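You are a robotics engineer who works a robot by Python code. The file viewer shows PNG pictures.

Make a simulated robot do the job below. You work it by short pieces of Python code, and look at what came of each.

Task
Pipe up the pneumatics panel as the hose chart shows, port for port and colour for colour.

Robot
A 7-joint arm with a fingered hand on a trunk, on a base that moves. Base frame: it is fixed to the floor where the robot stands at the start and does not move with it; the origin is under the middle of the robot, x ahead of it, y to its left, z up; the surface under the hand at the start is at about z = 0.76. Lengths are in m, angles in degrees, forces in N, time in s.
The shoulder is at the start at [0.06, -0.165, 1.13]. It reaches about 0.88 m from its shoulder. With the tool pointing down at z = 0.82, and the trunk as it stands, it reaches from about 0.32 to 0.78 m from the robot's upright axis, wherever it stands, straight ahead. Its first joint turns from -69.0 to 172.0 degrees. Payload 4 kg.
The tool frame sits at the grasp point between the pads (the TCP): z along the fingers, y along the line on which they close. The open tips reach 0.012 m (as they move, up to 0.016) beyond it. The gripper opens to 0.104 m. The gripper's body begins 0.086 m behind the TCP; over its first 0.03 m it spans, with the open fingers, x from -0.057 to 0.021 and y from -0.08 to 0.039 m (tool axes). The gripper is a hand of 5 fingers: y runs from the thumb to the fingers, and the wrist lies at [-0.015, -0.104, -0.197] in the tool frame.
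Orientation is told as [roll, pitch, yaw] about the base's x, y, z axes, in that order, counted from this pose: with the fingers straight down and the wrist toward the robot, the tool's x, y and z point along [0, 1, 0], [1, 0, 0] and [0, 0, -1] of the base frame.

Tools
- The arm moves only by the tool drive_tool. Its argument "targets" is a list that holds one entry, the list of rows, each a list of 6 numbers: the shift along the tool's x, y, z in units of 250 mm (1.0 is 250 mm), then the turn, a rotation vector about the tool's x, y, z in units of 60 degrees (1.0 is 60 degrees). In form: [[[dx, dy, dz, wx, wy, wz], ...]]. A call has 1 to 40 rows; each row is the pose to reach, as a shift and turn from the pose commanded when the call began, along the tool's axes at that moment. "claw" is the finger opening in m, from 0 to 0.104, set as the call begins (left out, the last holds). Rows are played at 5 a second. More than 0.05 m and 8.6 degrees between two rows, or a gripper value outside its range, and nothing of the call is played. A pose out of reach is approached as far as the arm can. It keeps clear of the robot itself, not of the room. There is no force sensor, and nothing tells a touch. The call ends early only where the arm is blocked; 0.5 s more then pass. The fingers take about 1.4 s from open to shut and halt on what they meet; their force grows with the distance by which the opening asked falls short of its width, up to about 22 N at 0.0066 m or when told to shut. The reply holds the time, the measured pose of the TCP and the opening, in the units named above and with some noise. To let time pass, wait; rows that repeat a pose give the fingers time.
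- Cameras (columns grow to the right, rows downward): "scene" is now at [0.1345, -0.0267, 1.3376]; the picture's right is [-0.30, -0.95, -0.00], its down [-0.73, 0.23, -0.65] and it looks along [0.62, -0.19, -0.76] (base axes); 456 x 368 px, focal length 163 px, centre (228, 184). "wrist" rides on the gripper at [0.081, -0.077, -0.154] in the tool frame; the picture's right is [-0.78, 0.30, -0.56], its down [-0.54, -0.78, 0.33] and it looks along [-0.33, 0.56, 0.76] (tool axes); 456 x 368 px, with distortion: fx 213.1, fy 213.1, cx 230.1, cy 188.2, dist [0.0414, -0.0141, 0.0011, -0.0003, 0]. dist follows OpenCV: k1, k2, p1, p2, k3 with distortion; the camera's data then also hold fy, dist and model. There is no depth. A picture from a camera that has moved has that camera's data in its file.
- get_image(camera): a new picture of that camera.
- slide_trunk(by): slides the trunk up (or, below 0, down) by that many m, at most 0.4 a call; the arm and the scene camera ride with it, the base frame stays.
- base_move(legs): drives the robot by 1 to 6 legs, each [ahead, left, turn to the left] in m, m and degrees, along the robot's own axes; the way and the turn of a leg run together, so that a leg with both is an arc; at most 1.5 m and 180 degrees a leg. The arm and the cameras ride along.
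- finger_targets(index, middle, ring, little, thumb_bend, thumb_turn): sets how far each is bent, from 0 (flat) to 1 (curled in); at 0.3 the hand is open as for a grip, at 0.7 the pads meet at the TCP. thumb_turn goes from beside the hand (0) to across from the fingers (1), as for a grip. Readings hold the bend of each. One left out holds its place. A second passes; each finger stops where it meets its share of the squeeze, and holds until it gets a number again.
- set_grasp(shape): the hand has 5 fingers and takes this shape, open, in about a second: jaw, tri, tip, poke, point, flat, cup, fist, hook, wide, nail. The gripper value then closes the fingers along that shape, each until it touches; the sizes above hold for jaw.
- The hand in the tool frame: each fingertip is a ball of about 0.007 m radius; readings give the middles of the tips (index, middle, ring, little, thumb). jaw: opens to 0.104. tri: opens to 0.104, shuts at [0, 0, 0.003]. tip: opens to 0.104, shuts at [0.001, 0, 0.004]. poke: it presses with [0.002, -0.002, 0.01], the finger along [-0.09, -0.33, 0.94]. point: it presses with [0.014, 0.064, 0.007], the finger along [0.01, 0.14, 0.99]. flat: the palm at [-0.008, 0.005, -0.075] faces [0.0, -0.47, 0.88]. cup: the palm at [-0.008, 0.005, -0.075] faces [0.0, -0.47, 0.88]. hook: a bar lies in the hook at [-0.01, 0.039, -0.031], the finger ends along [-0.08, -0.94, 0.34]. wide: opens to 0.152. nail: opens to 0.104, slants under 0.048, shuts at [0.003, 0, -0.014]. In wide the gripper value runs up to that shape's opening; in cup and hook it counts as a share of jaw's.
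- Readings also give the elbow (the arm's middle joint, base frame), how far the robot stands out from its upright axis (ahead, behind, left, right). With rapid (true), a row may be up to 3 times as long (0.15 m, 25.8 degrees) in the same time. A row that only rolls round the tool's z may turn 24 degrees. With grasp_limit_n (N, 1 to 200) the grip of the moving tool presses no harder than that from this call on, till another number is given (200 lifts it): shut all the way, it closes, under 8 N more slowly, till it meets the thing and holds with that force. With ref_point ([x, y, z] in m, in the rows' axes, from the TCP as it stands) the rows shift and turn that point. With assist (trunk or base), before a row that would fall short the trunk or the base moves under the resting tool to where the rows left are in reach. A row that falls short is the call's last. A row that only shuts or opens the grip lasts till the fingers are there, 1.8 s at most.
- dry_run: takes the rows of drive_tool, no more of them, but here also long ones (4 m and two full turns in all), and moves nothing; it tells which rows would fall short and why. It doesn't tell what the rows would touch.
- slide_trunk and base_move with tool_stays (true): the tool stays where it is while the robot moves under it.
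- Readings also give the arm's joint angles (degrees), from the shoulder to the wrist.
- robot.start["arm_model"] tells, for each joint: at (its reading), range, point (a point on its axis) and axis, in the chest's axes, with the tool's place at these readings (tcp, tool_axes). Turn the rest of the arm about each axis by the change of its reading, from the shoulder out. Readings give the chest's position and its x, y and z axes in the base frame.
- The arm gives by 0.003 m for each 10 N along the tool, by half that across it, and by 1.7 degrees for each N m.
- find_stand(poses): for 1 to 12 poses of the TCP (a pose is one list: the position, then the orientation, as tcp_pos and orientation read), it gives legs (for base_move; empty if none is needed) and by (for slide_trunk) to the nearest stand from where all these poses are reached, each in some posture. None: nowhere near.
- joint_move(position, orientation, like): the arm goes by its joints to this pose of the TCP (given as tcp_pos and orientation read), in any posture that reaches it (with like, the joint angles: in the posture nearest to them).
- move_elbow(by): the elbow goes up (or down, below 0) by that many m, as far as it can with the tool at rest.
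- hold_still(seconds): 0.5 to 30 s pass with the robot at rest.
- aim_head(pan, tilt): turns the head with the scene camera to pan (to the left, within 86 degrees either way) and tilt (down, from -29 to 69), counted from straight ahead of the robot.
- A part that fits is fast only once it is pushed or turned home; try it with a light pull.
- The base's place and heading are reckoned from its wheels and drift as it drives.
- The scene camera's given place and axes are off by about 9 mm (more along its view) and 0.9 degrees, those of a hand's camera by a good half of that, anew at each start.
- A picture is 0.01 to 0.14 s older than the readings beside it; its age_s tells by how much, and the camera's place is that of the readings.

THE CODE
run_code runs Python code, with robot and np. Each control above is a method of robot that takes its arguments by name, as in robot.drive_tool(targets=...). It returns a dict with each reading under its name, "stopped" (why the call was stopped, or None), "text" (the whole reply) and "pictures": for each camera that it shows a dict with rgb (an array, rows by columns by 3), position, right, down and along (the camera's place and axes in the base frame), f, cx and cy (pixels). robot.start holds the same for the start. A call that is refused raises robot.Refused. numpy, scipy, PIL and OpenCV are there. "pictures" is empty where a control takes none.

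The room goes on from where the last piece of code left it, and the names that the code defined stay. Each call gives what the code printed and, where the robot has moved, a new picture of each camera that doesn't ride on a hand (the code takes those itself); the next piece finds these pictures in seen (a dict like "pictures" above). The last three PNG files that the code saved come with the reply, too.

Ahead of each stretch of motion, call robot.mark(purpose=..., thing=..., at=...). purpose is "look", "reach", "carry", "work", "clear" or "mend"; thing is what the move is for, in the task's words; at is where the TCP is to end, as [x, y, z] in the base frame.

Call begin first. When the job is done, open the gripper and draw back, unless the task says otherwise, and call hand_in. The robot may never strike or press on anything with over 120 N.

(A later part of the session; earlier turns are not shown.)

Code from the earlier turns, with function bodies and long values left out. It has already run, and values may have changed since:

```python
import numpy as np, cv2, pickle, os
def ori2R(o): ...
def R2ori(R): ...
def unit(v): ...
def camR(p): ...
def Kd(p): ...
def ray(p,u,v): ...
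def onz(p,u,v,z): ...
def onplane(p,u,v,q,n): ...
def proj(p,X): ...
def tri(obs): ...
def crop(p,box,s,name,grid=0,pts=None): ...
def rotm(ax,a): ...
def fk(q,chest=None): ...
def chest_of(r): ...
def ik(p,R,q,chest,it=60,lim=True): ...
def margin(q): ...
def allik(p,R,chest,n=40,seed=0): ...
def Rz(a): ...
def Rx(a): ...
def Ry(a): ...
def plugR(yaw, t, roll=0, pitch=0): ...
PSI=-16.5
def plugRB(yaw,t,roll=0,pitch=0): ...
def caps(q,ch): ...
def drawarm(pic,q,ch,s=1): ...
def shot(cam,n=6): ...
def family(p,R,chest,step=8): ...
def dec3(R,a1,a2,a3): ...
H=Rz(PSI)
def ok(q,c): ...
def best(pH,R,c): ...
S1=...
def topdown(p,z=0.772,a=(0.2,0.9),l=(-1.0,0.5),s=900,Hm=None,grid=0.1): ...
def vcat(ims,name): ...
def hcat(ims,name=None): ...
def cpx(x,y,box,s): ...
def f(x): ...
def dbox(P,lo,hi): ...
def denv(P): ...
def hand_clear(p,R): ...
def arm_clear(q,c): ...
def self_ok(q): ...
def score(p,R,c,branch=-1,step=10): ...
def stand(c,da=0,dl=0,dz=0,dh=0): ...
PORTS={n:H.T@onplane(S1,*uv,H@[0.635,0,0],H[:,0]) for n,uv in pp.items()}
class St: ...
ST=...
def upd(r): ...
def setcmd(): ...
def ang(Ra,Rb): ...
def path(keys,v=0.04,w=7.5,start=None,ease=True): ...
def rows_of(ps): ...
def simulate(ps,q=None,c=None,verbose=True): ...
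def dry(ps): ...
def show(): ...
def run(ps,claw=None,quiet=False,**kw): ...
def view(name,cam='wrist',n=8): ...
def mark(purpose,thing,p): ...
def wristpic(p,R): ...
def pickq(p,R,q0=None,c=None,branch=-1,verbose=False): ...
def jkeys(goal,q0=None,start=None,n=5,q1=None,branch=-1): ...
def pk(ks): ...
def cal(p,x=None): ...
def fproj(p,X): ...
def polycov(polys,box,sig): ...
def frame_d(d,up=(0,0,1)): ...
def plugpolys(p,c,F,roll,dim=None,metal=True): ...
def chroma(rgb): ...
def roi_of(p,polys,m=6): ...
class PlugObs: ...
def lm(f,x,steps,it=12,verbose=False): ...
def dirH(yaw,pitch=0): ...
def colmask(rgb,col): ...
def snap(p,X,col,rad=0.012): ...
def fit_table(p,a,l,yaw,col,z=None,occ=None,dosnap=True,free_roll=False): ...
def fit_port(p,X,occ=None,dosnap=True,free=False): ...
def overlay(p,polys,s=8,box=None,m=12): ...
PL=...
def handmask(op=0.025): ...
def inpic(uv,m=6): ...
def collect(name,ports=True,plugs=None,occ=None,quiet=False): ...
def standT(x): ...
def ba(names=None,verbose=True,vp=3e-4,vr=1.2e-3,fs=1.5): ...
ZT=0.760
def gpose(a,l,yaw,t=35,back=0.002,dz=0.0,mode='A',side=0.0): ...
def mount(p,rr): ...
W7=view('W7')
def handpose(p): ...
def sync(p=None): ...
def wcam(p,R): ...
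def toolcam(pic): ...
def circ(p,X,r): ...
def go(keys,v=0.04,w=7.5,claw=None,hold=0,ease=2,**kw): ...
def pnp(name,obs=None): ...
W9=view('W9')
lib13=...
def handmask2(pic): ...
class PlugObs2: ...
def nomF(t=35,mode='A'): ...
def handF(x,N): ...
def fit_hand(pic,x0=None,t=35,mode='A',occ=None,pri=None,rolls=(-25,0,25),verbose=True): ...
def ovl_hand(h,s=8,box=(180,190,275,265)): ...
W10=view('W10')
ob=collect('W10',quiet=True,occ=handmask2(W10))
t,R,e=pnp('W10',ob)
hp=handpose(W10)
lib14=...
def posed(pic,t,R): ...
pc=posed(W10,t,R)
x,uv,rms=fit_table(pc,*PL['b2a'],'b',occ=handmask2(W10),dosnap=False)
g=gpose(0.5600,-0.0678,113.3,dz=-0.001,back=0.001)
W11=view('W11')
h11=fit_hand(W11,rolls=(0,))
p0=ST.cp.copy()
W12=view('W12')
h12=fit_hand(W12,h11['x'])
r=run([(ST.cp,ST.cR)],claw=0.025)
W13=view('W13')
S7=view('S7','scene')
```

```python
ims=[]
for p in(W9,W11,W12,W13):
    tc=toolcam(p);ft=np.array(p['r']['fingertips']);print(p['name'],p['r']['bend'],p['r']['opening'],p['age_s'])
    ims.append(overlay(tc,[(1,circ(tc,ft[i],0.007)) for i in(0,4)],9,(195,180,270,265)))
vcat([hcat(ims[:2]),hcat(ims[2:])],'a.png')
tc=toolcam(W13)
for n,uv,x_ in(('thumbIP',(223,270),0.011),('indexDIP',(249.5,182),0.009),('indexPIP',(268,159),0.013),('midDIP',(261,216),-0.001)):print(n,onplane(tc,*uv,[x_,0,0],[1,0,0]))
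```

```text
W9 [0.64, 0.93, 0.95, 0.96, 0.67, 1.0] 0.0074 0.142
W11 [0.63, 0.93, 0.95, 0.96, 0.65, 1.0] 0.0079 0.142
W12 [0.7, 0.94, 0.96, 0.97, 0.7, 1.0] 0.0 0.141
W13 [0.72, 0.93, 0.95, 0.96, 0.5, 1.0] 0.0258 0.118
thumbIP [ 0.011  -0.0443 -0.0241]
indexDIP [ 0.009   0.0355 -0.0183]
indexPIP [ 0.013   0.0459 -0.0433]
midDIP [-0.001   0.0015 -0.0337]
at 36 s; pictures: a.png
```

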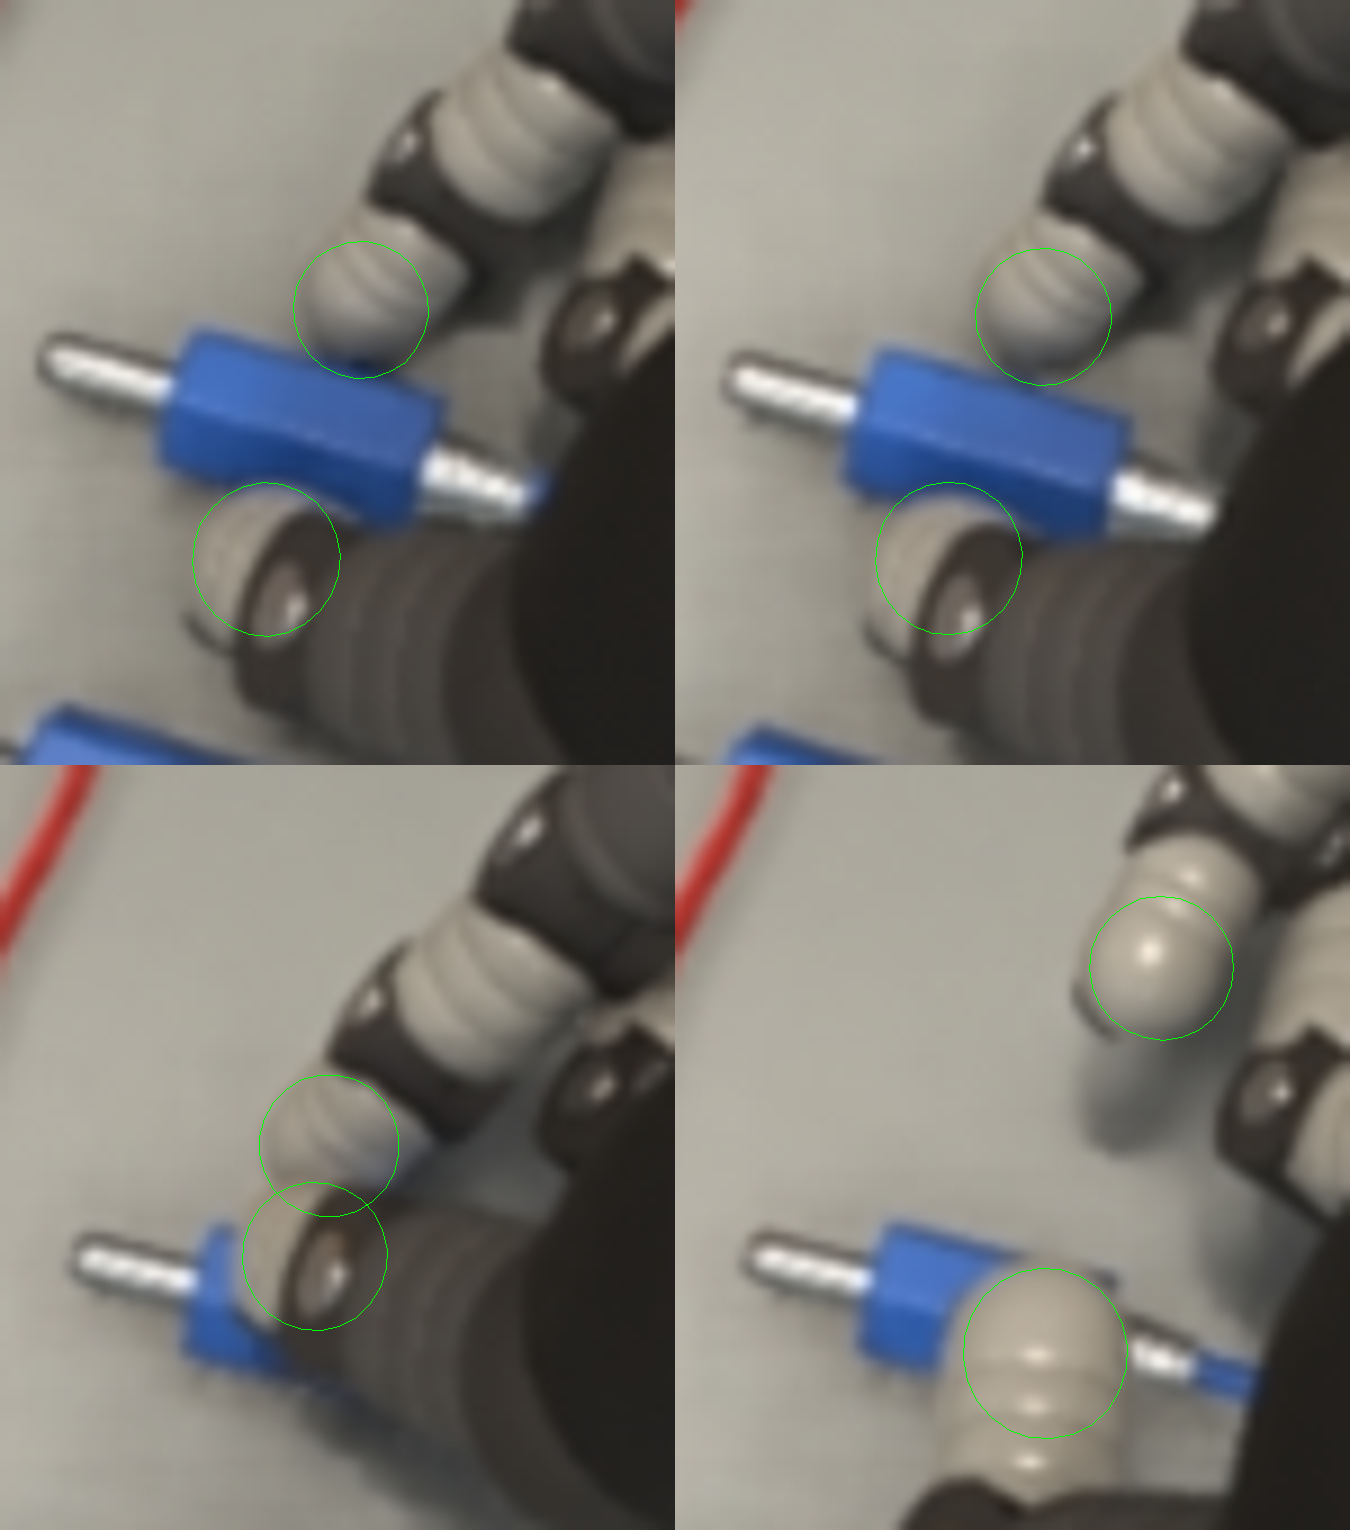

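```python
exec(lib14)
def locate(pic,skip=(),occ=None):
    ob=collect(pic['name'],quiet=True,occ=handmask2(pic) if occ is None else occ,plugs=[k for k in PL if k not in skip])
    t,R,e=pnp(pic['name'],ob);hp=handpose(pic)
    print('pnp',list(ob),'res',round(e,2),'camdata-pnp',(H.T@(hp[0]-t)*1000).round(1),round(ang(R,hp[1]),2));return t,R
t,R=locate(W13,skip=('b2a','b2b'))
mark('mend','blue hose plug: grip again',g[0])
r=robot.set_grasp(shape='tip');upd(r)
ST.cp,ST.cR=t,R
g=gpose(0.5600,-0.0678,113.3,dz=0.001,back=0.001)
r=run([(ST.cp,ST.cR)],claw=0.026,grasp_limit_n=12)
r=go([g],v=0.011,ease=2)
W14=view('W14');t,R=locate(W14,skip=('b2a',));print('pnp-goal',(H.T@(t-g[0])*1000).round(1))
h14=fit_hand(W14,rolls=(0,),pri=(np.array([0.002,0,-0.0025,0,0,0]),np.array([0.01,0.005,0.0003,4,0.3,1])))
ovl_hand(h14,9).save('a.png')
```

```text
pnp ['R1', 'R2', 'P1', 'P2', 'P3', 'P4', 'y1a', 'y1b'] res 0.1 camdata-pnp [ 0.1 -0.1 -0.2] 0.06
t 39.6 tcpH [ 0.5616 -0.0698  0.7994] err mm [-0.4  0.1  1.8] deg [ 0.09 -0.05  0.06] open 0.0226 q [  6.  48.  -4.  56. 105. -61. -42.] elbowH [ 0.223 -0.168  1.072] chest [0.0631, 0.1872, 1.2994] stopped None
   tips [0.0005, 0.0183, 0.004] [0.0004, -0.02, 0.0035] arm clr [0.133 0.063 0.069 0.256]
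t 41.2 tcpH [ 0.5634 -0.0712  0.7728] err mm [ 1.1 -0.4  1.3] deg [-0.09 -0.04  0.  ] open 0.0237 q [  9.  45.  -4.  48. 104. -62. -48.] elbowH [ 0.233 -0.15   1.06 ] chest [0.0632, 0.1874, 1.2994] stopped None
   tips [0.0, 0.0198, 0.004] [-0.0001, -0.0204, 0.0031] arm clr [0.107 0.062 0.076 0.255]
pnp ['P1', 'P2', 'P3', 'P4', 'b2b', 'y1a', 'y1b'] res 0.04 camdata-pnp [-0.2 -1.2  0.3] 0.06
pnp-goal [ 0.8 -0.  -0.1]
in hand: c mm [ 2.4  3.  -2. ] yaw,pitch,roll [ 2.8  0.1 -4.3] sd [0.06 0.12 0.26] [0.2 0.3 0.5] rms 2.1 tip px [199.2 222.9]
at 41 s; pictures: scene, a.png
```

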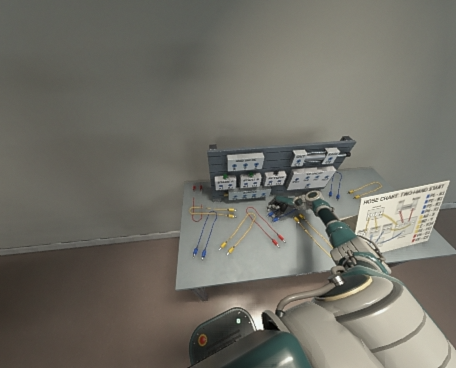

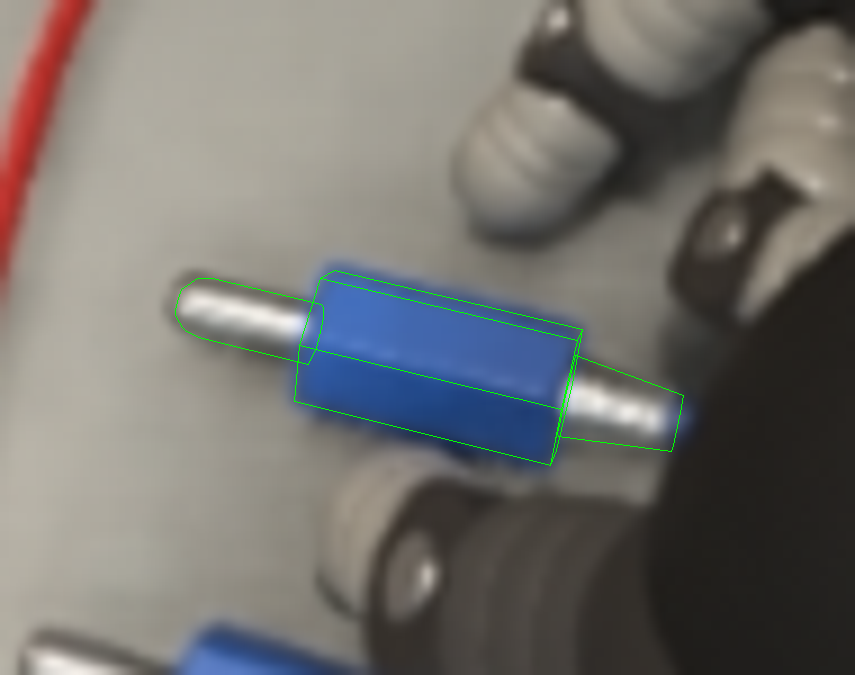

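```python
res=[]
for vn,ks in(('W5',['b1a','b1b','y2a','y2b','b2b']),('W7',['b2b','y1a','y1b']),('W2',['b1a','b1b','y2a']),('W10',['b2b','y1b'])):
    p=cal(ST.views[vn]);occ=handmask(0.1 if vn=='W2' else 0.025)
    for n in ks:
        x,uv,rms=fit_table(p,*PL[n],n[0],occ=occ)
        o=PlugObs2(p,H@[x[0],x[1],ST.zp],frame_d(dirH(x[2])),0,occ,3)
        y,r_,sd=lm(lambda y:o.res(H@[y[0],y[1],ST.zp],frame_d(dirH(y[2])),y[3],dict(ST.dim,L=y[4],R=y[5])),np.r_[x,0.027,0.0075],[3e-4,3e-4,1,3,3e-4,2e-4])
        print(vn,n,y,np.sqrt(np.mean(r_**2)).round(1));res.append(y[4:])
print(np.median(res,0))
for n in('R1','R2'):fit_port(cal(W7),H@PORTS[n],free=True)
```

```text
W5 b1a [  0.4019   0.3172 161.2846  -3.0339   0.0258   0.0078] 1.3
W5 b1b [  0.3895   0.2797 162.6488  -7.0433   0.0256   0.0077] 1.2
W5 y2a [  0.4189   0.1903 130.783   -3.0538   0.0259   0.0073] 1.8
W5 y2b [  0.3934   0.1582 131.1905  -1.2882   0.0261   0.0073] 2.1
W5 b2b [  0.5231  -0.0836 113.259   -0.8313   0.0264   0.0072] 1.6
W7 b2b [  0.5239  -0.0838 113.2479   1.9451   0.0261   0.0074] 1.8
W7 y1a [  0.6032   0.1341 260.7394   0.995    0.0276   0.007 ] 5.5
W7 y1b [  0.5659   0.1384 253.2276  -2.3608   0.0283   0.0072] 5.7
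W2 b1a [  0.3994   0.3146 162.1049   0.637    0.0259   0.0075] 1.8
W2 b1b [  0.387    0.2767 163.2083  -3.3049   0.0263   0.0074] 1.9
W2 y2a [  0.4166   0.1877 131.6671   0.5732   0.0266   0.0078] 2.8
W10 b2b [  0.524   -0.0842 113.2008   2.0411   0.0261   0.0074] 1.9
W10 y1b [  0.5656   0.1384 253.0687  -3.1789   0.0284   0.0071] 5.8
[0.0261 0.0074]
[0.0031 0.0039 0.0076 0.0095 0.6292]
[0.0031 0.004  0.0076 0.0095 0.6619]
at 41 s; pictures: none, as the robot has not moved
```

```python
ST.dim=dict(L=0.026,R=0.0075,stem=0.015,rs=0.003);ST.ring=np.array([0.0031,0.0039,0.0076,0.0095])
h14=fit_hand(W14,rolls=(0,),pri=(np.array([0.002,0,-0.0025,0,0,0]),np.array([0.01,0.005,0.0005,4,0.3,1])))
g1=(ST.cp+dirH(113.3+90)*0.002,ST.cR)
r=run([g1,g1])
r=run([g1]*5,claw=0.0,grasp_limit_n=12);print(r['bend'])
W15=view('W15');h15=fit_hand(W15,rolls=(0,))
r=run([(g1[0]+[0,0,z],g1[1]) for z in(0.001,0.0025,0.004,0.004,0.004)]);print(r['bend'])
W16=view('W16');h16=fit_hand(W16,h15['x'])
hcat([ovl_hand(h15,7),ovl_hand(h16,7)],'a.png')
```

```text
in hand: c mm [ 2.4  2.6 -2.8] yaw,pitch,roll [ 2.2 -0.  -1.7] sd [0.08 0.17 0.39] [0.2 0.3 0.6] rms 1.8 tip px [198.9 222.6]
t 41.8 tcpH [ 0.5602 -0.0726  0.7718] err mm [-0.3 -1.   0.3] deg [-0.09 -0.04 -0.1 ] open 0.0237 q [  9.  45.  -4.  48. 104. -62. -48.] elbowH [ 0.231 -0.155  1.064] chest [0.063, 0.1874, 1.2994] stopped None
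   tips [0.0, 0.0198, 0.004] [-0.0001, -0.0204, 0.0031] arm clr [0.107 0.064 0.075 0.257]
t 43.3 tcpH [ 0.5623 -0.0717  0.7738] err mm [ 1.8 -0.2  2.3] deg [-0.05 -0.13 -0.1 ] open 0.0095 q [  9.  45.  -4.  48. 104. -62. -48.] elbowH [ 0.231 -0.155  1.064] chest [0.0628, 0.1877, 1.2994] stopped None
   tips [0.002, 0.0054, 0.0019] [0.0013, -0.0087, 0.0007] arm clr [0.107 0.064 0.075 0.257]
[0.71, 0.97, 0.99, 1.0, 0.66, 1.0]
in hand: c mm [ 1.3  0.  -6.3] yaw,pitch,roll [  0.5  -9.8 -15.5] sd [0.11 0.22 0.49] [0.5 0.9 0.7] rms 5.5 tip px [201.7 223.6]
t 45.2 tcpH [ 0.5609 -0.0719  0.7767] err mm [ 0.4 -0.3  1.2] deg [-0.24 -0.21 -0.1 ] open 0.0083 q [  8.  45.  -4.  50. 104. -62. -47.] elbowH [ 0.23  -0.157  1.064] chest [0.0632, 0.1873, 1.2994] stopped None
   tips [0.0022, 0.0051, 0.0026] [0.0013, -0.0087, 0.0007] arm clr [0.11  0.064 0.075 0.257]
[0.71, 1.0, 1.0, 1.0, 0.66, 1.0]
in hand: c mm [ 1.2  0.6 -5.7] yaw,pitch,roll [  2.9  -6.  -11.6] sd [0.11 0.2  0.48] [0.6 1.  0.8] rms 5.2 tip px [200.3 224.2]
at 45 s; pictures: scene, a.png
```

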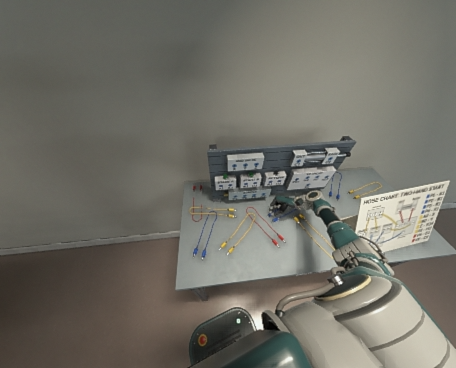

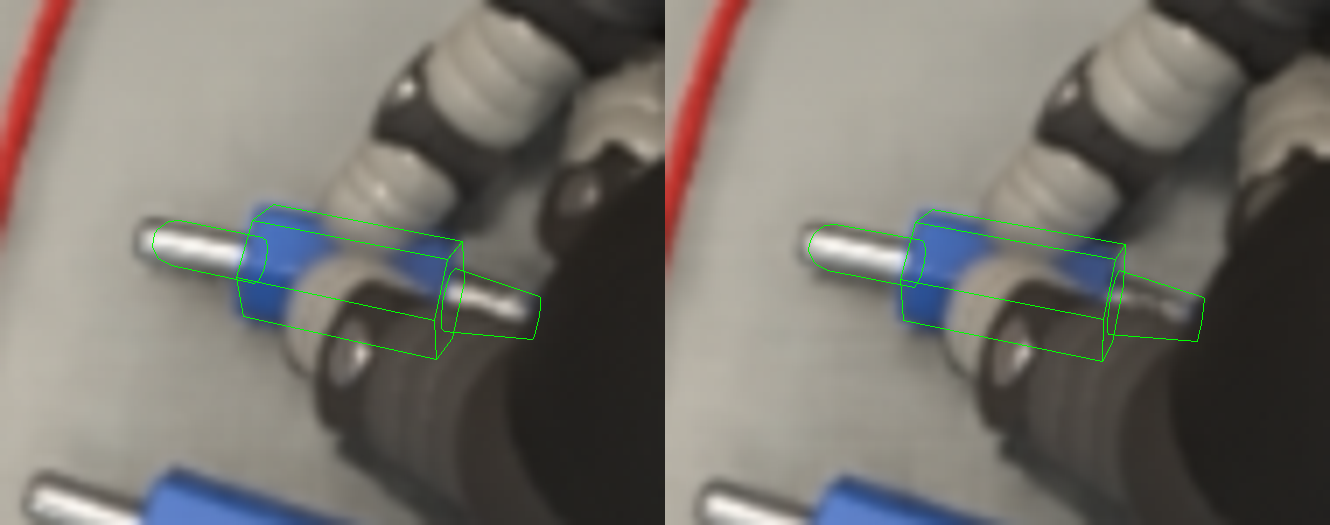

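```python
ims=[]
for p in(W14,W15,W16):
    t,R=locate(p,skip=('b2a',));pc=posed(p,t,R);print(p['name'],H.T@t)
    ft=np.array(p['r']['fingertips']);print('  tips z',(t+R@ft[0])[2],(t+R@ft[4])[2])
    ims.append(overlay(pc,plugpolys(pc,H@[0.5595,-0.0677,ST.zp],frame_d(dirH(114.5)),0),11,(190,195,260,260)))
vcat([hcat(ims[:2]),hcat([ims[2],crop(W16,(190,195,260,260),11,None)])],'a.png')
```

```text
pnp ['P1', 'P2', 'P3', 'P4', 'b2b', 'y1a', 'y1b'] res 0.05 camdata-pnp [ 0.1 -1.2 -0.1] 0.18
W14 [ 0.5628 -0.0708  0.7717]
  tips z 0.7683927283141501 0.7691544332816481
pnp ['P1', 'P2', 'P3', 'P4', 'b2b', 'y1a', 'y1b'] res 0.06 camdata-pnp [ 0.2 -0.4 -0. ] 0.07
W15 [ 0.5608 -0.0717  0.7721]
  tips z 0.7717161350313773 0.7723189831876666
pnp ['P1', 'P2', 'P3', 'P4', 'b2b', 'y1a', 'y1b'] res 0.07 camdata-pnp [ 0.3 -0.5  1.6] 0.08
W16 [ 0.5607 -0.0714  0.7749]
  tips z 0.773996403972785 0.7750620756421803
at 45 s; pictures: a.png
```

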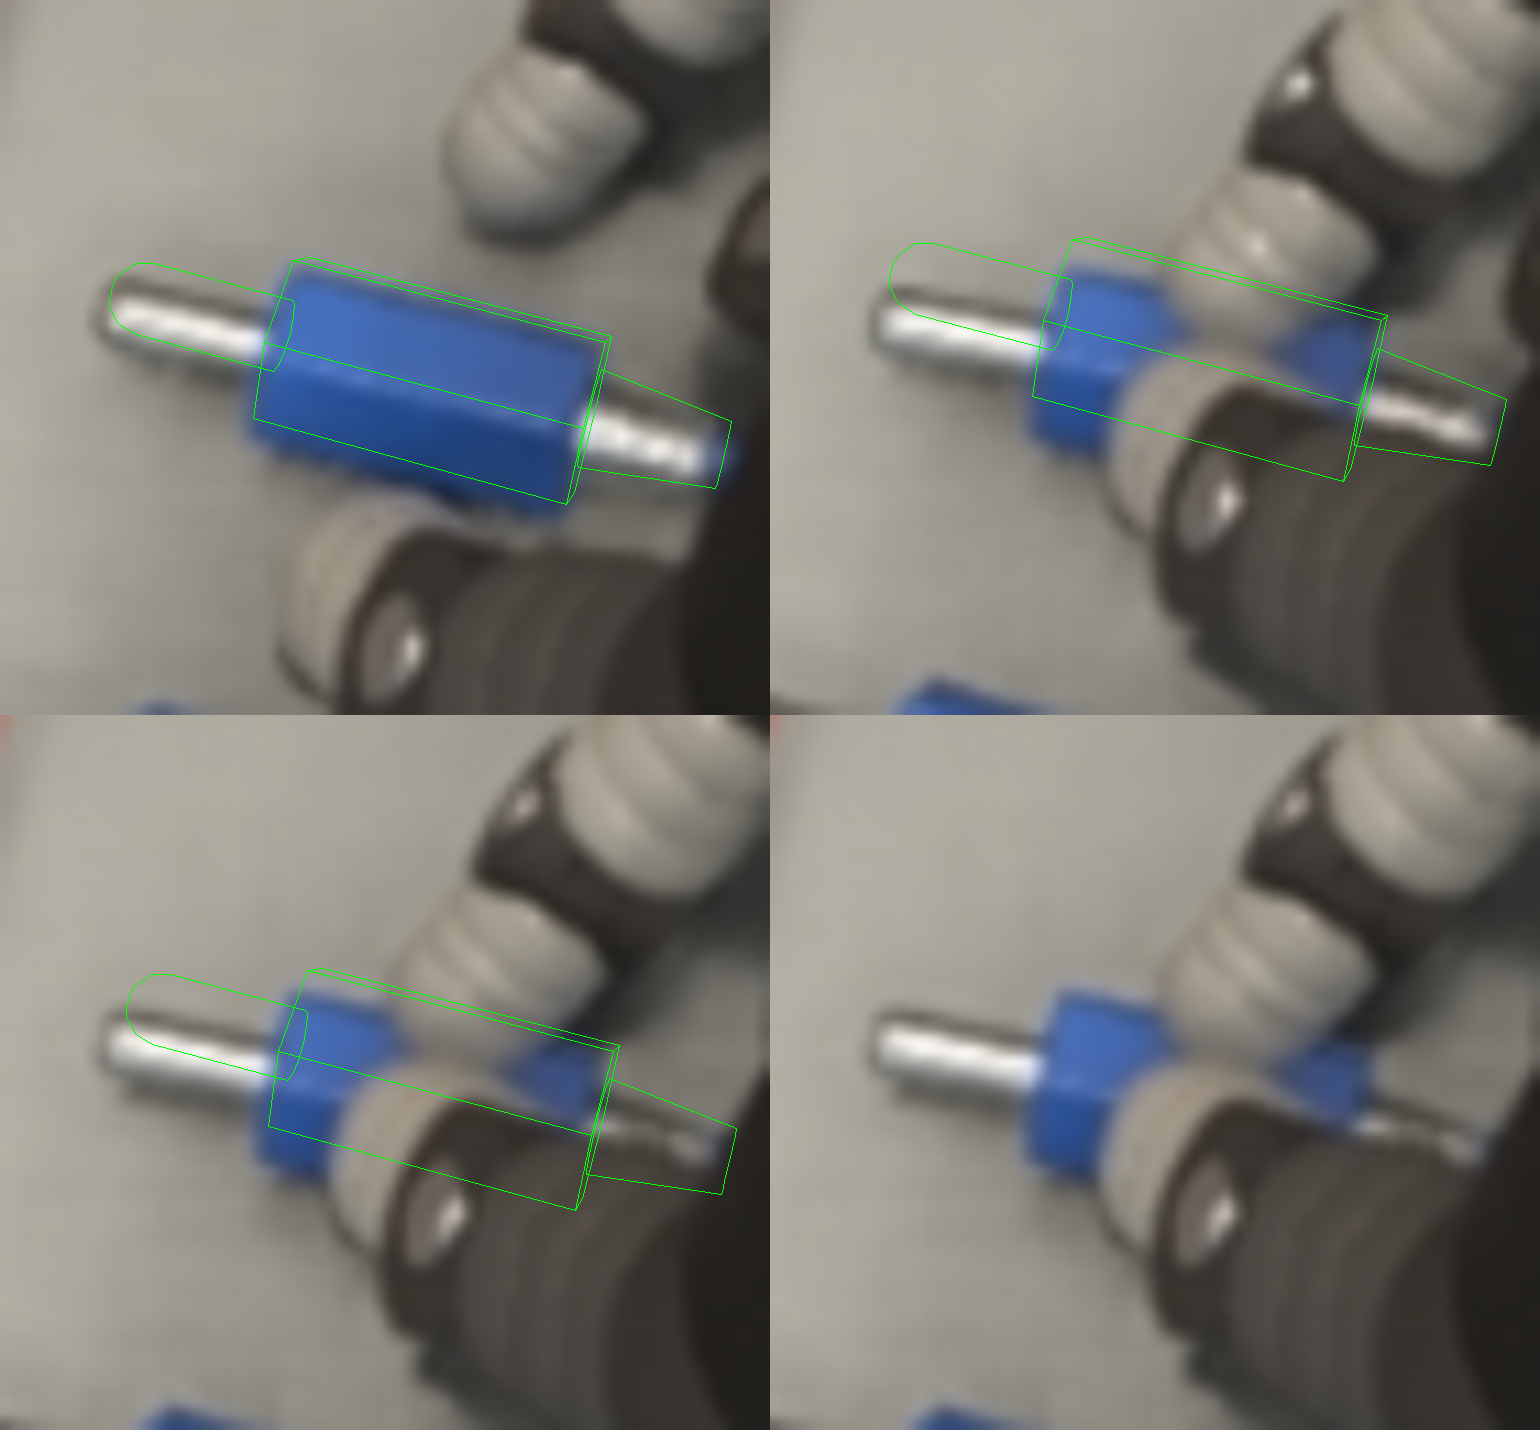

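```python
mark('mend','blue hose plug: grip with the nail pinch',g[0])
sync(W16)
g=gpose(0.558,-0.0685,113.3,t=33,dz=0.0012,back=0.001)
r=run([(ST.cp,ST.cR)],claw=0.024)
r=go([g],v=0.003,ease=1)
r=robot.set_grasp(shape='nail');upd(r);print(r['fingertips'])
r=run([(ST.cp,ST.cR)]*2,claw=0.025)
W17=view('W17');crop(W17,(130,130,340,368),5,'a.png',10)
```

```text
t 46.9 tcpH [ 0.5609 -0.0719  0.7767] err mm [-0.   0.   0.2] deg [-0.14 -0.21  0.08] open 0.025 q [  8.  45.  -4.  50. 104. -62. -47.] elbowH [ 0.23  -0.157  1.064] chest [0.0632, 0.1873, 1.2994] stopped None
   tips [-0.0004, 0.0183, 0.0038] [-0.0001, -0.0197, 0.0029] arm clr [0.11  0.064 0.075 0.257]
t 48.0 tcpH [ 0.5616 -0.0709  0.7719] err mm [1.2 0.5 0.1] deg [0.46 0.2  0.1 ] open 0.0252 q [  8.  45.  -4.  51. 104. -60. -47.] elbowH [ 0.224 -0.154  1.064] chest [0.0629, 0.1876, 1.2995] stopped None
   tips [-0.0004, 0.0183, 0.0038] [0.0003, -0.0207, 0.0032] arm clr [0.109 0.066 0.078 0.259]
[[-0.0005, 0.0565, 0.0034], [-0.0092, -0.0039, -0.0465], [-0.0255, -0.0068, -0.0555], [-0.037, -0.0076, -0.0615], [-0.0001, -0.0583, 0.0023]]
t 50.9 tcpH [ 0.5612 -0.0715  0.7719] err mm [ 0.9 -0.2  0.1] deg [0.46 0.2  0.1 ] open 0.0254 q [  8.  45.  -4.  51. 104. -60. -47.] elbowH [ 0.226 -0.155  1.063] chest [0.0631, 0.1873, 1.2994] stopped None
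   tips [0.0029, 0.0203, -0.0129] [0.0021, -0.0208, -0.0151] arm clr [0.108 0.066 0.078 0.259]
at 51 s; pictures: scene, a.png
```

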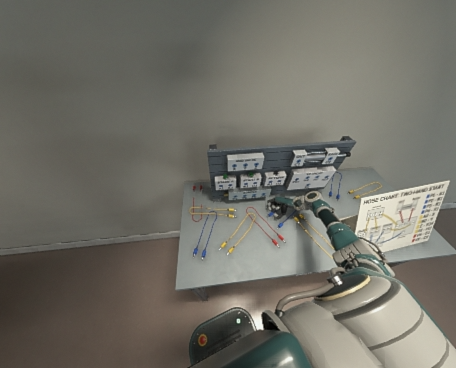

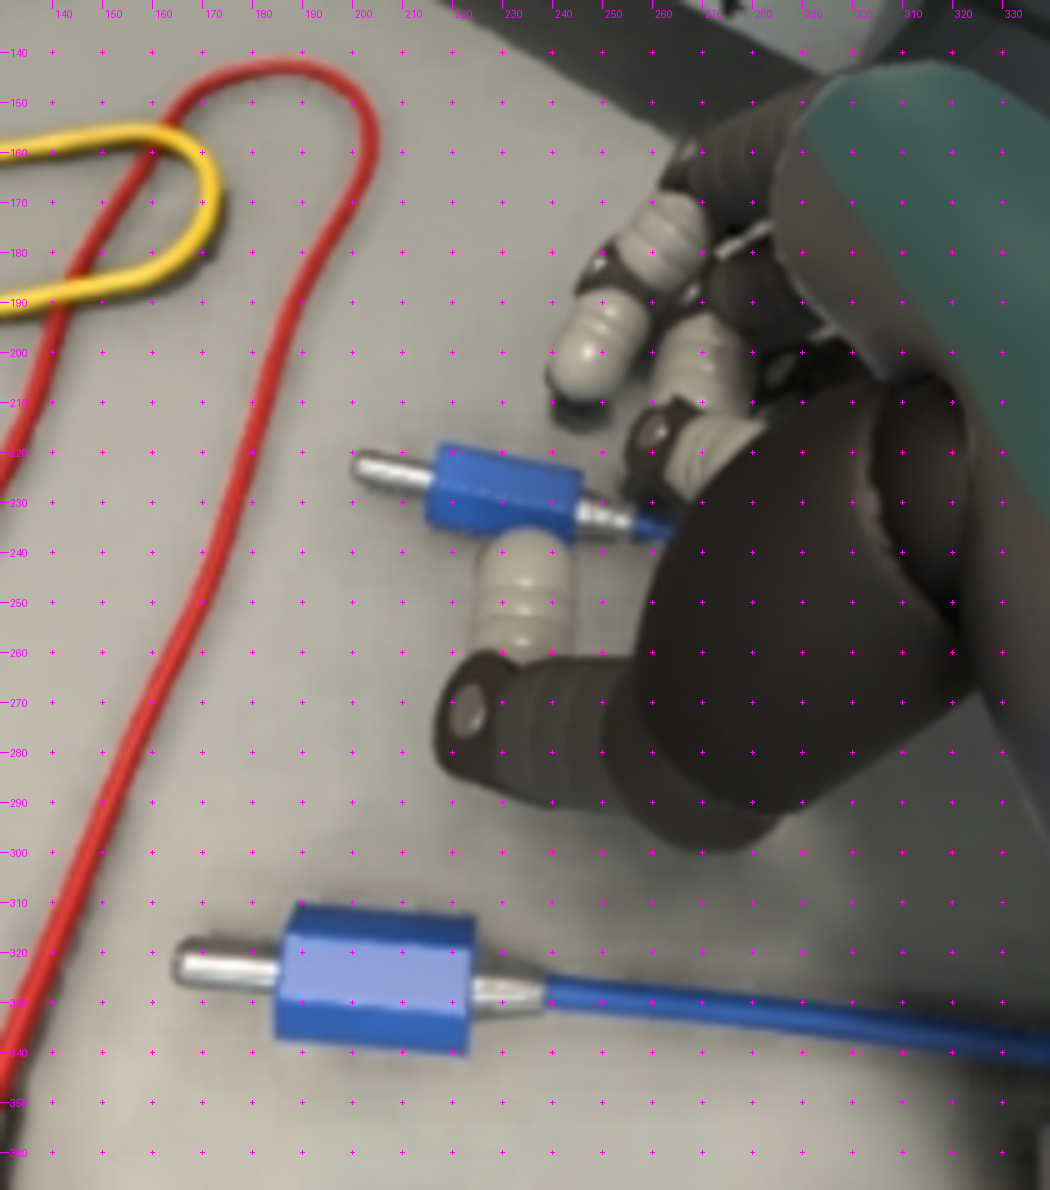

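```python
lib15=r'''
NT=np.array([0.002,-0.0003,-0.0143])
def npose(a,l,yaw,t=33,back=0.002,h=0.0055,mode='A',side=0.0):
    R=(plugR if mode=='A' else plugRB)(PSI+yaw,t)
    c=H@[a,l,ZT+h]-dirH(yaw)*back+dirH(yaw+90)*side
    return c-R@NT,R
def handmask3(pic):
    tc=toolcam(pic);ft=np.array(pic['r']['fingertips']);th=fproj(tc,ft[4])[0];ix=fproj(tc,ft[0])[0]
    m=np.zeros((368,456),np.uint8)
    cv2.fillPoly(m,[np.array([(456,222),(370,168),(318,140),(296,141),(282,150),(262,158),(243,183),(240,196),(254,212),(253,226),(257,232),(254,250),(250,270),(255,294),(272,303),(290,293),(322,270),(335,305),(360,335),(388,356),(390,368),(456,368)])],1)
    cv2.fillPoly(m,[np.round(th+np.array([(-11.5,-2),(-8,-8.5),(-3,-11.5),(4,-11.5),(9,-8),(12,-2),(12,12),(30,12),(30,48),(0,46),(-18,40),(-21,24),(-12,12)])).astype(np.int32)],1)
    cv2.circle(m,(int(round(ix[0])),int(round(ix[1]))),9,1,-1)
    return m>0
'''
open('/workdir/lib15.py','w').write(lib15);exec(lib15);ZT=0.7602
t,R=locate(W17,skip=('b2a','b2b'),occ=handmask3(W17));pc=posed(W17,t,R)
for n,q_ in(('b2a',PL['b2a']),('b2b',(0.495,-0.095,123))):
    x,uv,rms=fit_table(pc,*q_,'b',occ=handmask3(W17));print(n,x,rms);PL[n]=tuple(x[:3])
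ST.cp,ST.cR=t,R
g=npose(*PL['b2a'])
r=go([(g[0]+[0,0,0.008],g[1]),g],v=0.006,ease=2)
W18=view('W18');t,R=locate(W18,skip=('b2a','b2b'),occ=handmask3(W18));print('pnp-goal',(H.T@(t-g[0])*1000).round(1))
ft=np.array(r['fingertips']);print('tips h',((t+ft@R.T)[:,2]-ZT).round(4))
crop(W18,(190,170,300,290),9,'a.png',10)
```

```text
pnp ['P1', 'P2', 'P3', 'P4', 'y1a', 'y1b'] res 0.06 camdata-pnp [-1.3 -2.3  1.4] 0.38
b2a [  0.5578  -0.068  117.7687  -0.2687] 4.542254713993835
b2b [  0.4932  -0.1008 126.3505   1.36  ] 4.7002351559181745
t 52.5 tcpH [ 0.5551 -0.0664  0.7552] err mm [-1.  -2.2  2.6] deg [-0.44 -0.23 -0.37] open 0.0255 q [ 11.  44.  -6.  46. 102. -63. -52.] elbowH [ 0.237 -0.142  1.059] chest [0.0631, 0.1875, 1.2994] stopped None
   tips [0.0018, 0.0205, -0.0141] [0.0021, -0.0208, -0.0151] arm clr [0.095 0.061 0.087 0.254]
pnp ['P1', 'P2', 'P3', 'P4', 'y1a', 'y1b'] res 0.1 camdata-pnp [-3.2 -0.2  0.1] 0.5
pnp-goal [-0.1 -1.3  1.4]
tips h [0.0067 0.0279 0.0267 0.0255 0.0076]
at 53 s; pictures: scene, a.png
```

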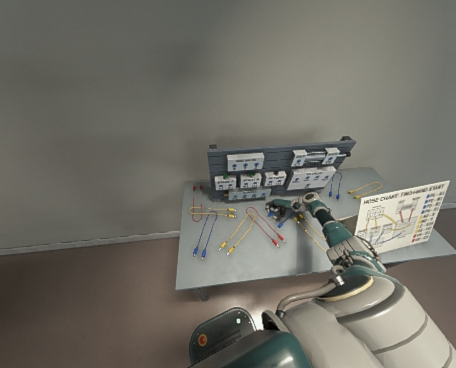

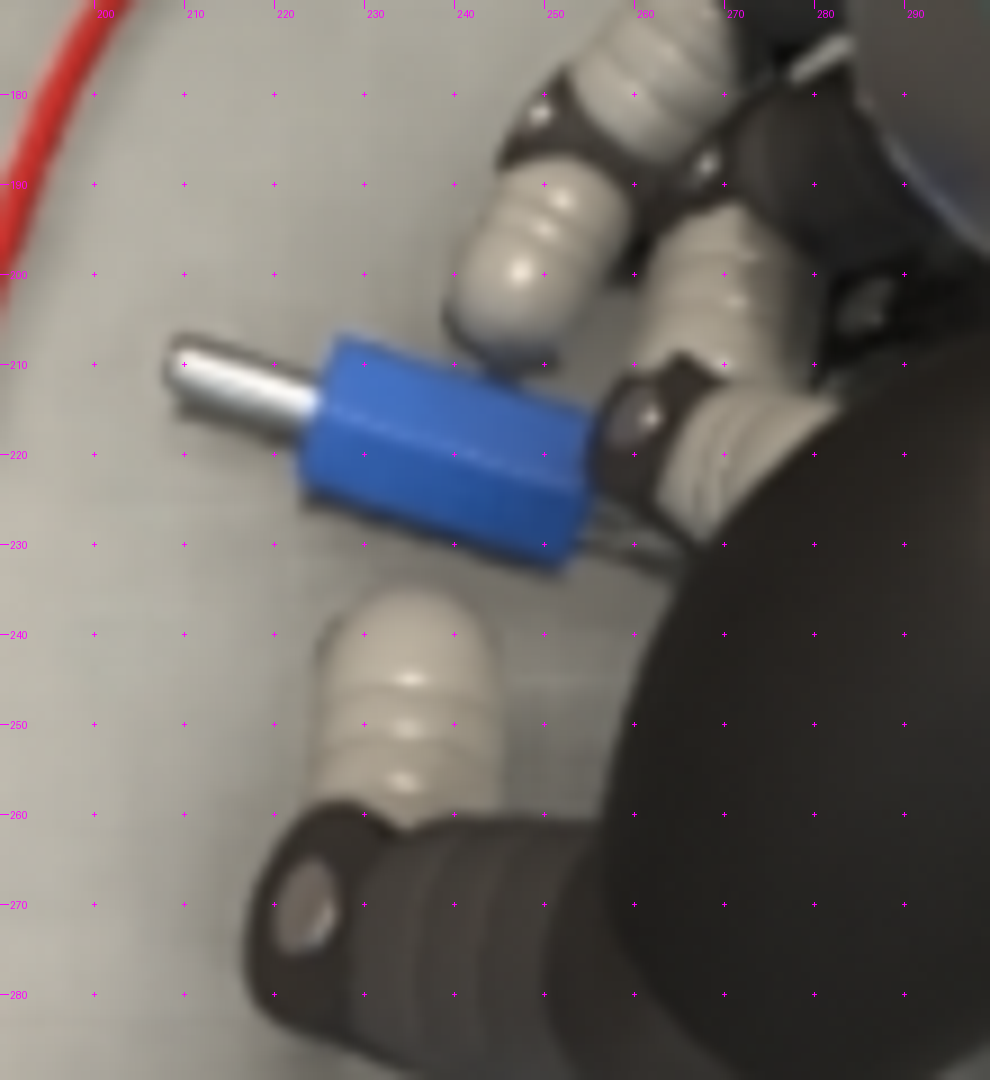

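```python
g1=(ST.cp+[0,0,-0.002]-dirH(118+90)*0.0007,ST.cR)
r=run([g1,g1])
r=run([g1]*4,claw=0.0,grasp_limit_n=5);print(r['bend'],r['fingertips'])
W19=view('W19');print((H.T@(handpose(W19)[0]-handpose(W18)[0])*1000).round(1))
hcat([crop(W18,(200,180,280,270),8,None,10),crop(W19,(200,180,280,270),8,None,10)],'a.png')
```

```text
t 53.4 tcpH [ 0.5571 -0.0664  0.754 ] err mm [ 0.4 -2.6  3.4] deg [-0.53 -0.28 -0.37] open 0.0249 q [ 11.  43.  -6.  45. 102. -63. -53.] elbowH [ 0.242 -0.145  1.06 ] chest [0.0627, 0.1876, 1.2994] stopped None
   tips [0.0018, 0.0183, -0.0132] [0.0021, -0.0208, -0.0151] arm clr [0.094 0.061 0.087 0.254]
t 54.7 tcpH [ 0.5549 -0.0667  0.7537] err mm [-1.8 -2.8  3.1] deg [-0.44 -0.23 -0.37] open 0.0113 q [ 11.  43.  -6.  45. 102. -63. -53.] elbowH [ 0.242 -0.145  1.06 ] chest [0.0629, 0.1876, 1.2994] stopped None
   tips [0.004, 0.013, -0.0138] [0.0027, -0.0137, -0.0157] arm clr [0.093 0.061 0.088 0.254]
[0.74, 0.96, 0.97, 0.98, 0.5, 1.0] [[0.004, 0.013, -0.0138], [-0.0092, -0.0028, -0.0511], [-0.0256, -0.0071, -0.0595], [-0.0361, -0.0081, -0.0645], [0.0027, -0.0137, -0.0157]]
[ 1.7 -0.9 -0.8]
at 55 s; pictures: scene, a.png
```

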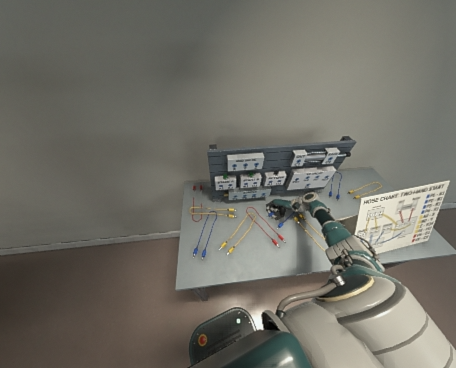

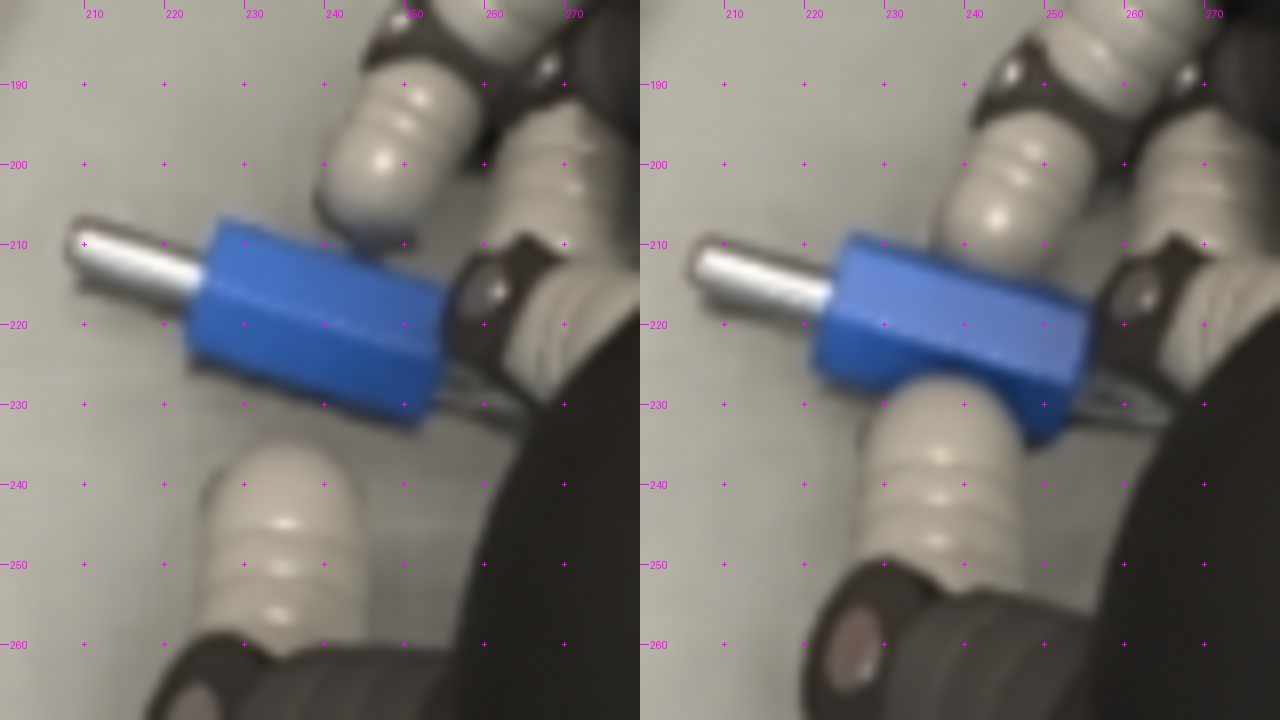

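```python
lib13=lib13.replace("oc=handmask2(pic) if occ is None else handmask2(pic)|occ","oc=handmask3(pic) if occ is None else handmask3(pic)|occ").replace("def fit_hand(pic,x0=None,t=35","def fit_hand(pic,x0=None,t=33").replace("box=(180,190,275,265)","box=(190,180,280,260)")
open('/workdir/lib13.py','w').write(lib13);exec(lib13)
PRI=(np.array([0.002,0,0.0,0,0,0]),np.array([0.01,0.0005,0.002,5,5,1e3]))
h19=fit_hand(W19,pri=PRI)
mark('carry','blue hose plug to port V1',H@(PORTS['V1']-[0.016,0,0]))
p0=ST.cp.copy()
r=run([(p0+[0,0,z],ST.cR) for z in(0.005,0.012,0.02,0.028,0.036,0.04,0.04)])
W20=view('W20');h20=fit_hand(W20,h19['x'],pri=PRI)
hcat([ovl_hand(h19,7),ovl_hand(h20,7)],'a.png');crop(W20,(0,0,456,368),2,'b.png')
```

```text
in hand: c mm [ 1.6  1.2 -0.3] yaw,pitch,roll [ 1.2  0.6 -8.2] sd [0.1 0.2 0.4] [0.5 0.9 0.5] rms 2.0 tip px [206.5 212.3]
t 56.2 tcpH [ 0.5557 -0.0671  0.7934] err mm [-1.  -3.3  2.8] deg [-0.49 -0.14 -0.47] open 0.0101 q [  6.  47.  -4.  56. 102. -62. -45.] elbowH [ 0.222 -0.164  1.067] chest [0.063, 0.1873, 1.2994] stopped None
   tips [0.0035, 0.012, -0.0135] [0.0033, -0.0134, -0.0151] arm clr [0.132 0.06  0.076 0.253]
in hand: c mm [ 1.8  0.4 -1.9] yaw,pitch,roll [ 1.5  2.3 -8.2] sd [0.09 0.19 0.36] [0.4 0.8 0.5] rms 1.9 tip px [206.2 212.5]
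at 56 s; pictures: scene, a.png, b.png
```

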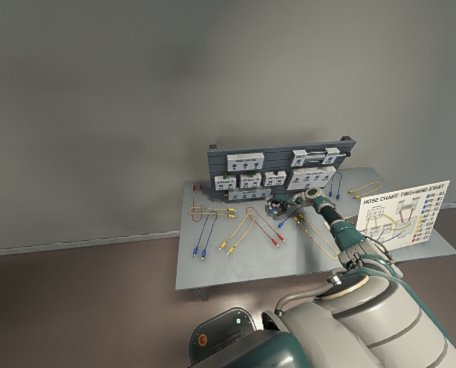

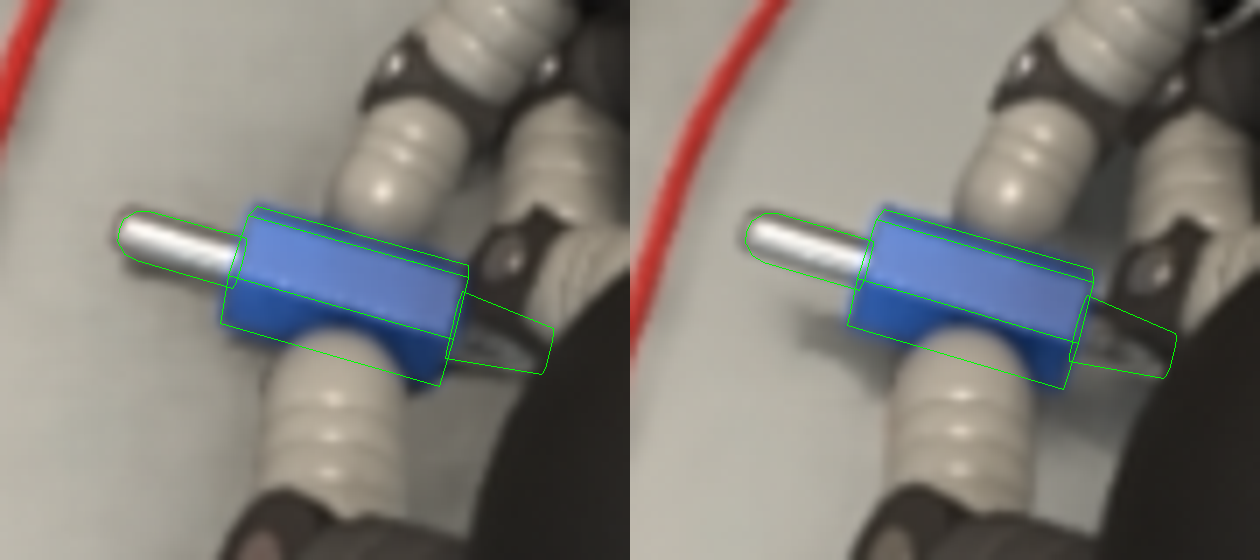

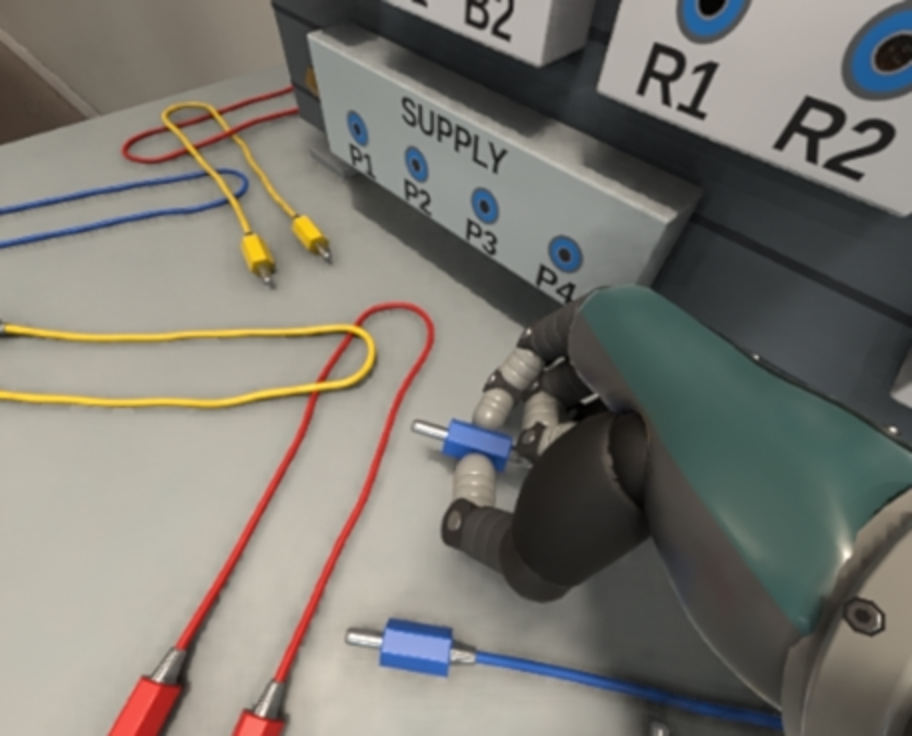

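```python
def toStand(X,st):
    R,t=standT(ST.standoff[st]);return R@X+t
def fromStand(X,st):
    R,t=standT(ST.standoff[st]);return R.T@(X-t)
NRM=dirH(ST.yaw)
bx=dict(AND=[(153,155),(483,150),(483,272),(178,275)],A=[(90,365),(283,362),(288,460),(120,462)],B=[(315,362),(495,360),(492,458),(325,458)],R=[(532,358),(715,355),(700,455),(530,455)],V=[(772,348),(1160,343),(1072,507),(738,510)],P=[(238,492),(602,487),(593,568),(250,568)],OUT=[(760,148),(870,147),(845,267),(738,267)],BACK=[(1075,146),(1183,145),(1125,265),(1018,265)])
p=cal(S1);q0=toStand(H@PORTS['B2'],0);BOXES={}
for n,c in bx.items():
    X=np.array([H.T@fromStand(onplane(p,*cpx(*uv,(160,95),7),q0,NRM),0) for uv in c])
    BOXES[n]=(X[1:3,1].mean(),X[[0,3],1].mean(),X[2:,2].mean(),X[:2,2].mean());print(n,np.round(BOXES[n],3))
# depth of the boxes from the top rear edge
for n,uv in(('AND',(320,117)),('V',(950,312)),('OUT',(810,111))):print(n,H.T@fromStand(onz(p,*cpx(*uv,(160,95),7),BOXES[n][3]),0))
for uv in((1345,62),(100,68)):print('top',H.T@fromStand(onplane(p,*cpx(*uv,(160,95),7),q0+NRM*0.038,NRM),0))
def cambox(w,h,d0,d1):return np.array([[x,y,z] for x in(-w,w) for y in(-h,h) for z in(d0,d1)])
ims=[]
for sn,wn in(('S1','W2'),('S6','W5'),('S7','W13')):
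    s=cal(ST.views[sn]);w=cal(ST.views[wn]);X=w['position']+cambox(0.021,0.021,-0.025,0)@camR(w).T
    uv=fproj(s,X);ims.append(overlay(s,[(1,uv[[0,2,6,4]]),(1,uv[[1,3,7,5]])],9,m=12))
hcat(ims,'a.png')
```

```text
AND [-0.001  0.151  1.022  1.085]
A [0.108 0.208 0.899 0.968]
B [-0.008  0.089  0.899  0.968]
R [-0.128 -0.029  0.899  0.969]
V [-0.37  -0.159  0.851  0.973]
P [-0.075  0.145  0.805  0.874]
OUT [-0.182 -0.129  1.022  1.085]
BACK [-0.328 -0.275  1.022  1.085]
AND [0.6743 0.0769 1.0845]
V [ 0.6769 -0.2629  0.9731]
OUT [ 0.6799 -0.1593  1.0848]
top [ 0.6865 -0.4124  1.1054]
top [0.6764 0.1765 1.1065]
at 56 s; pictures: a.png
```

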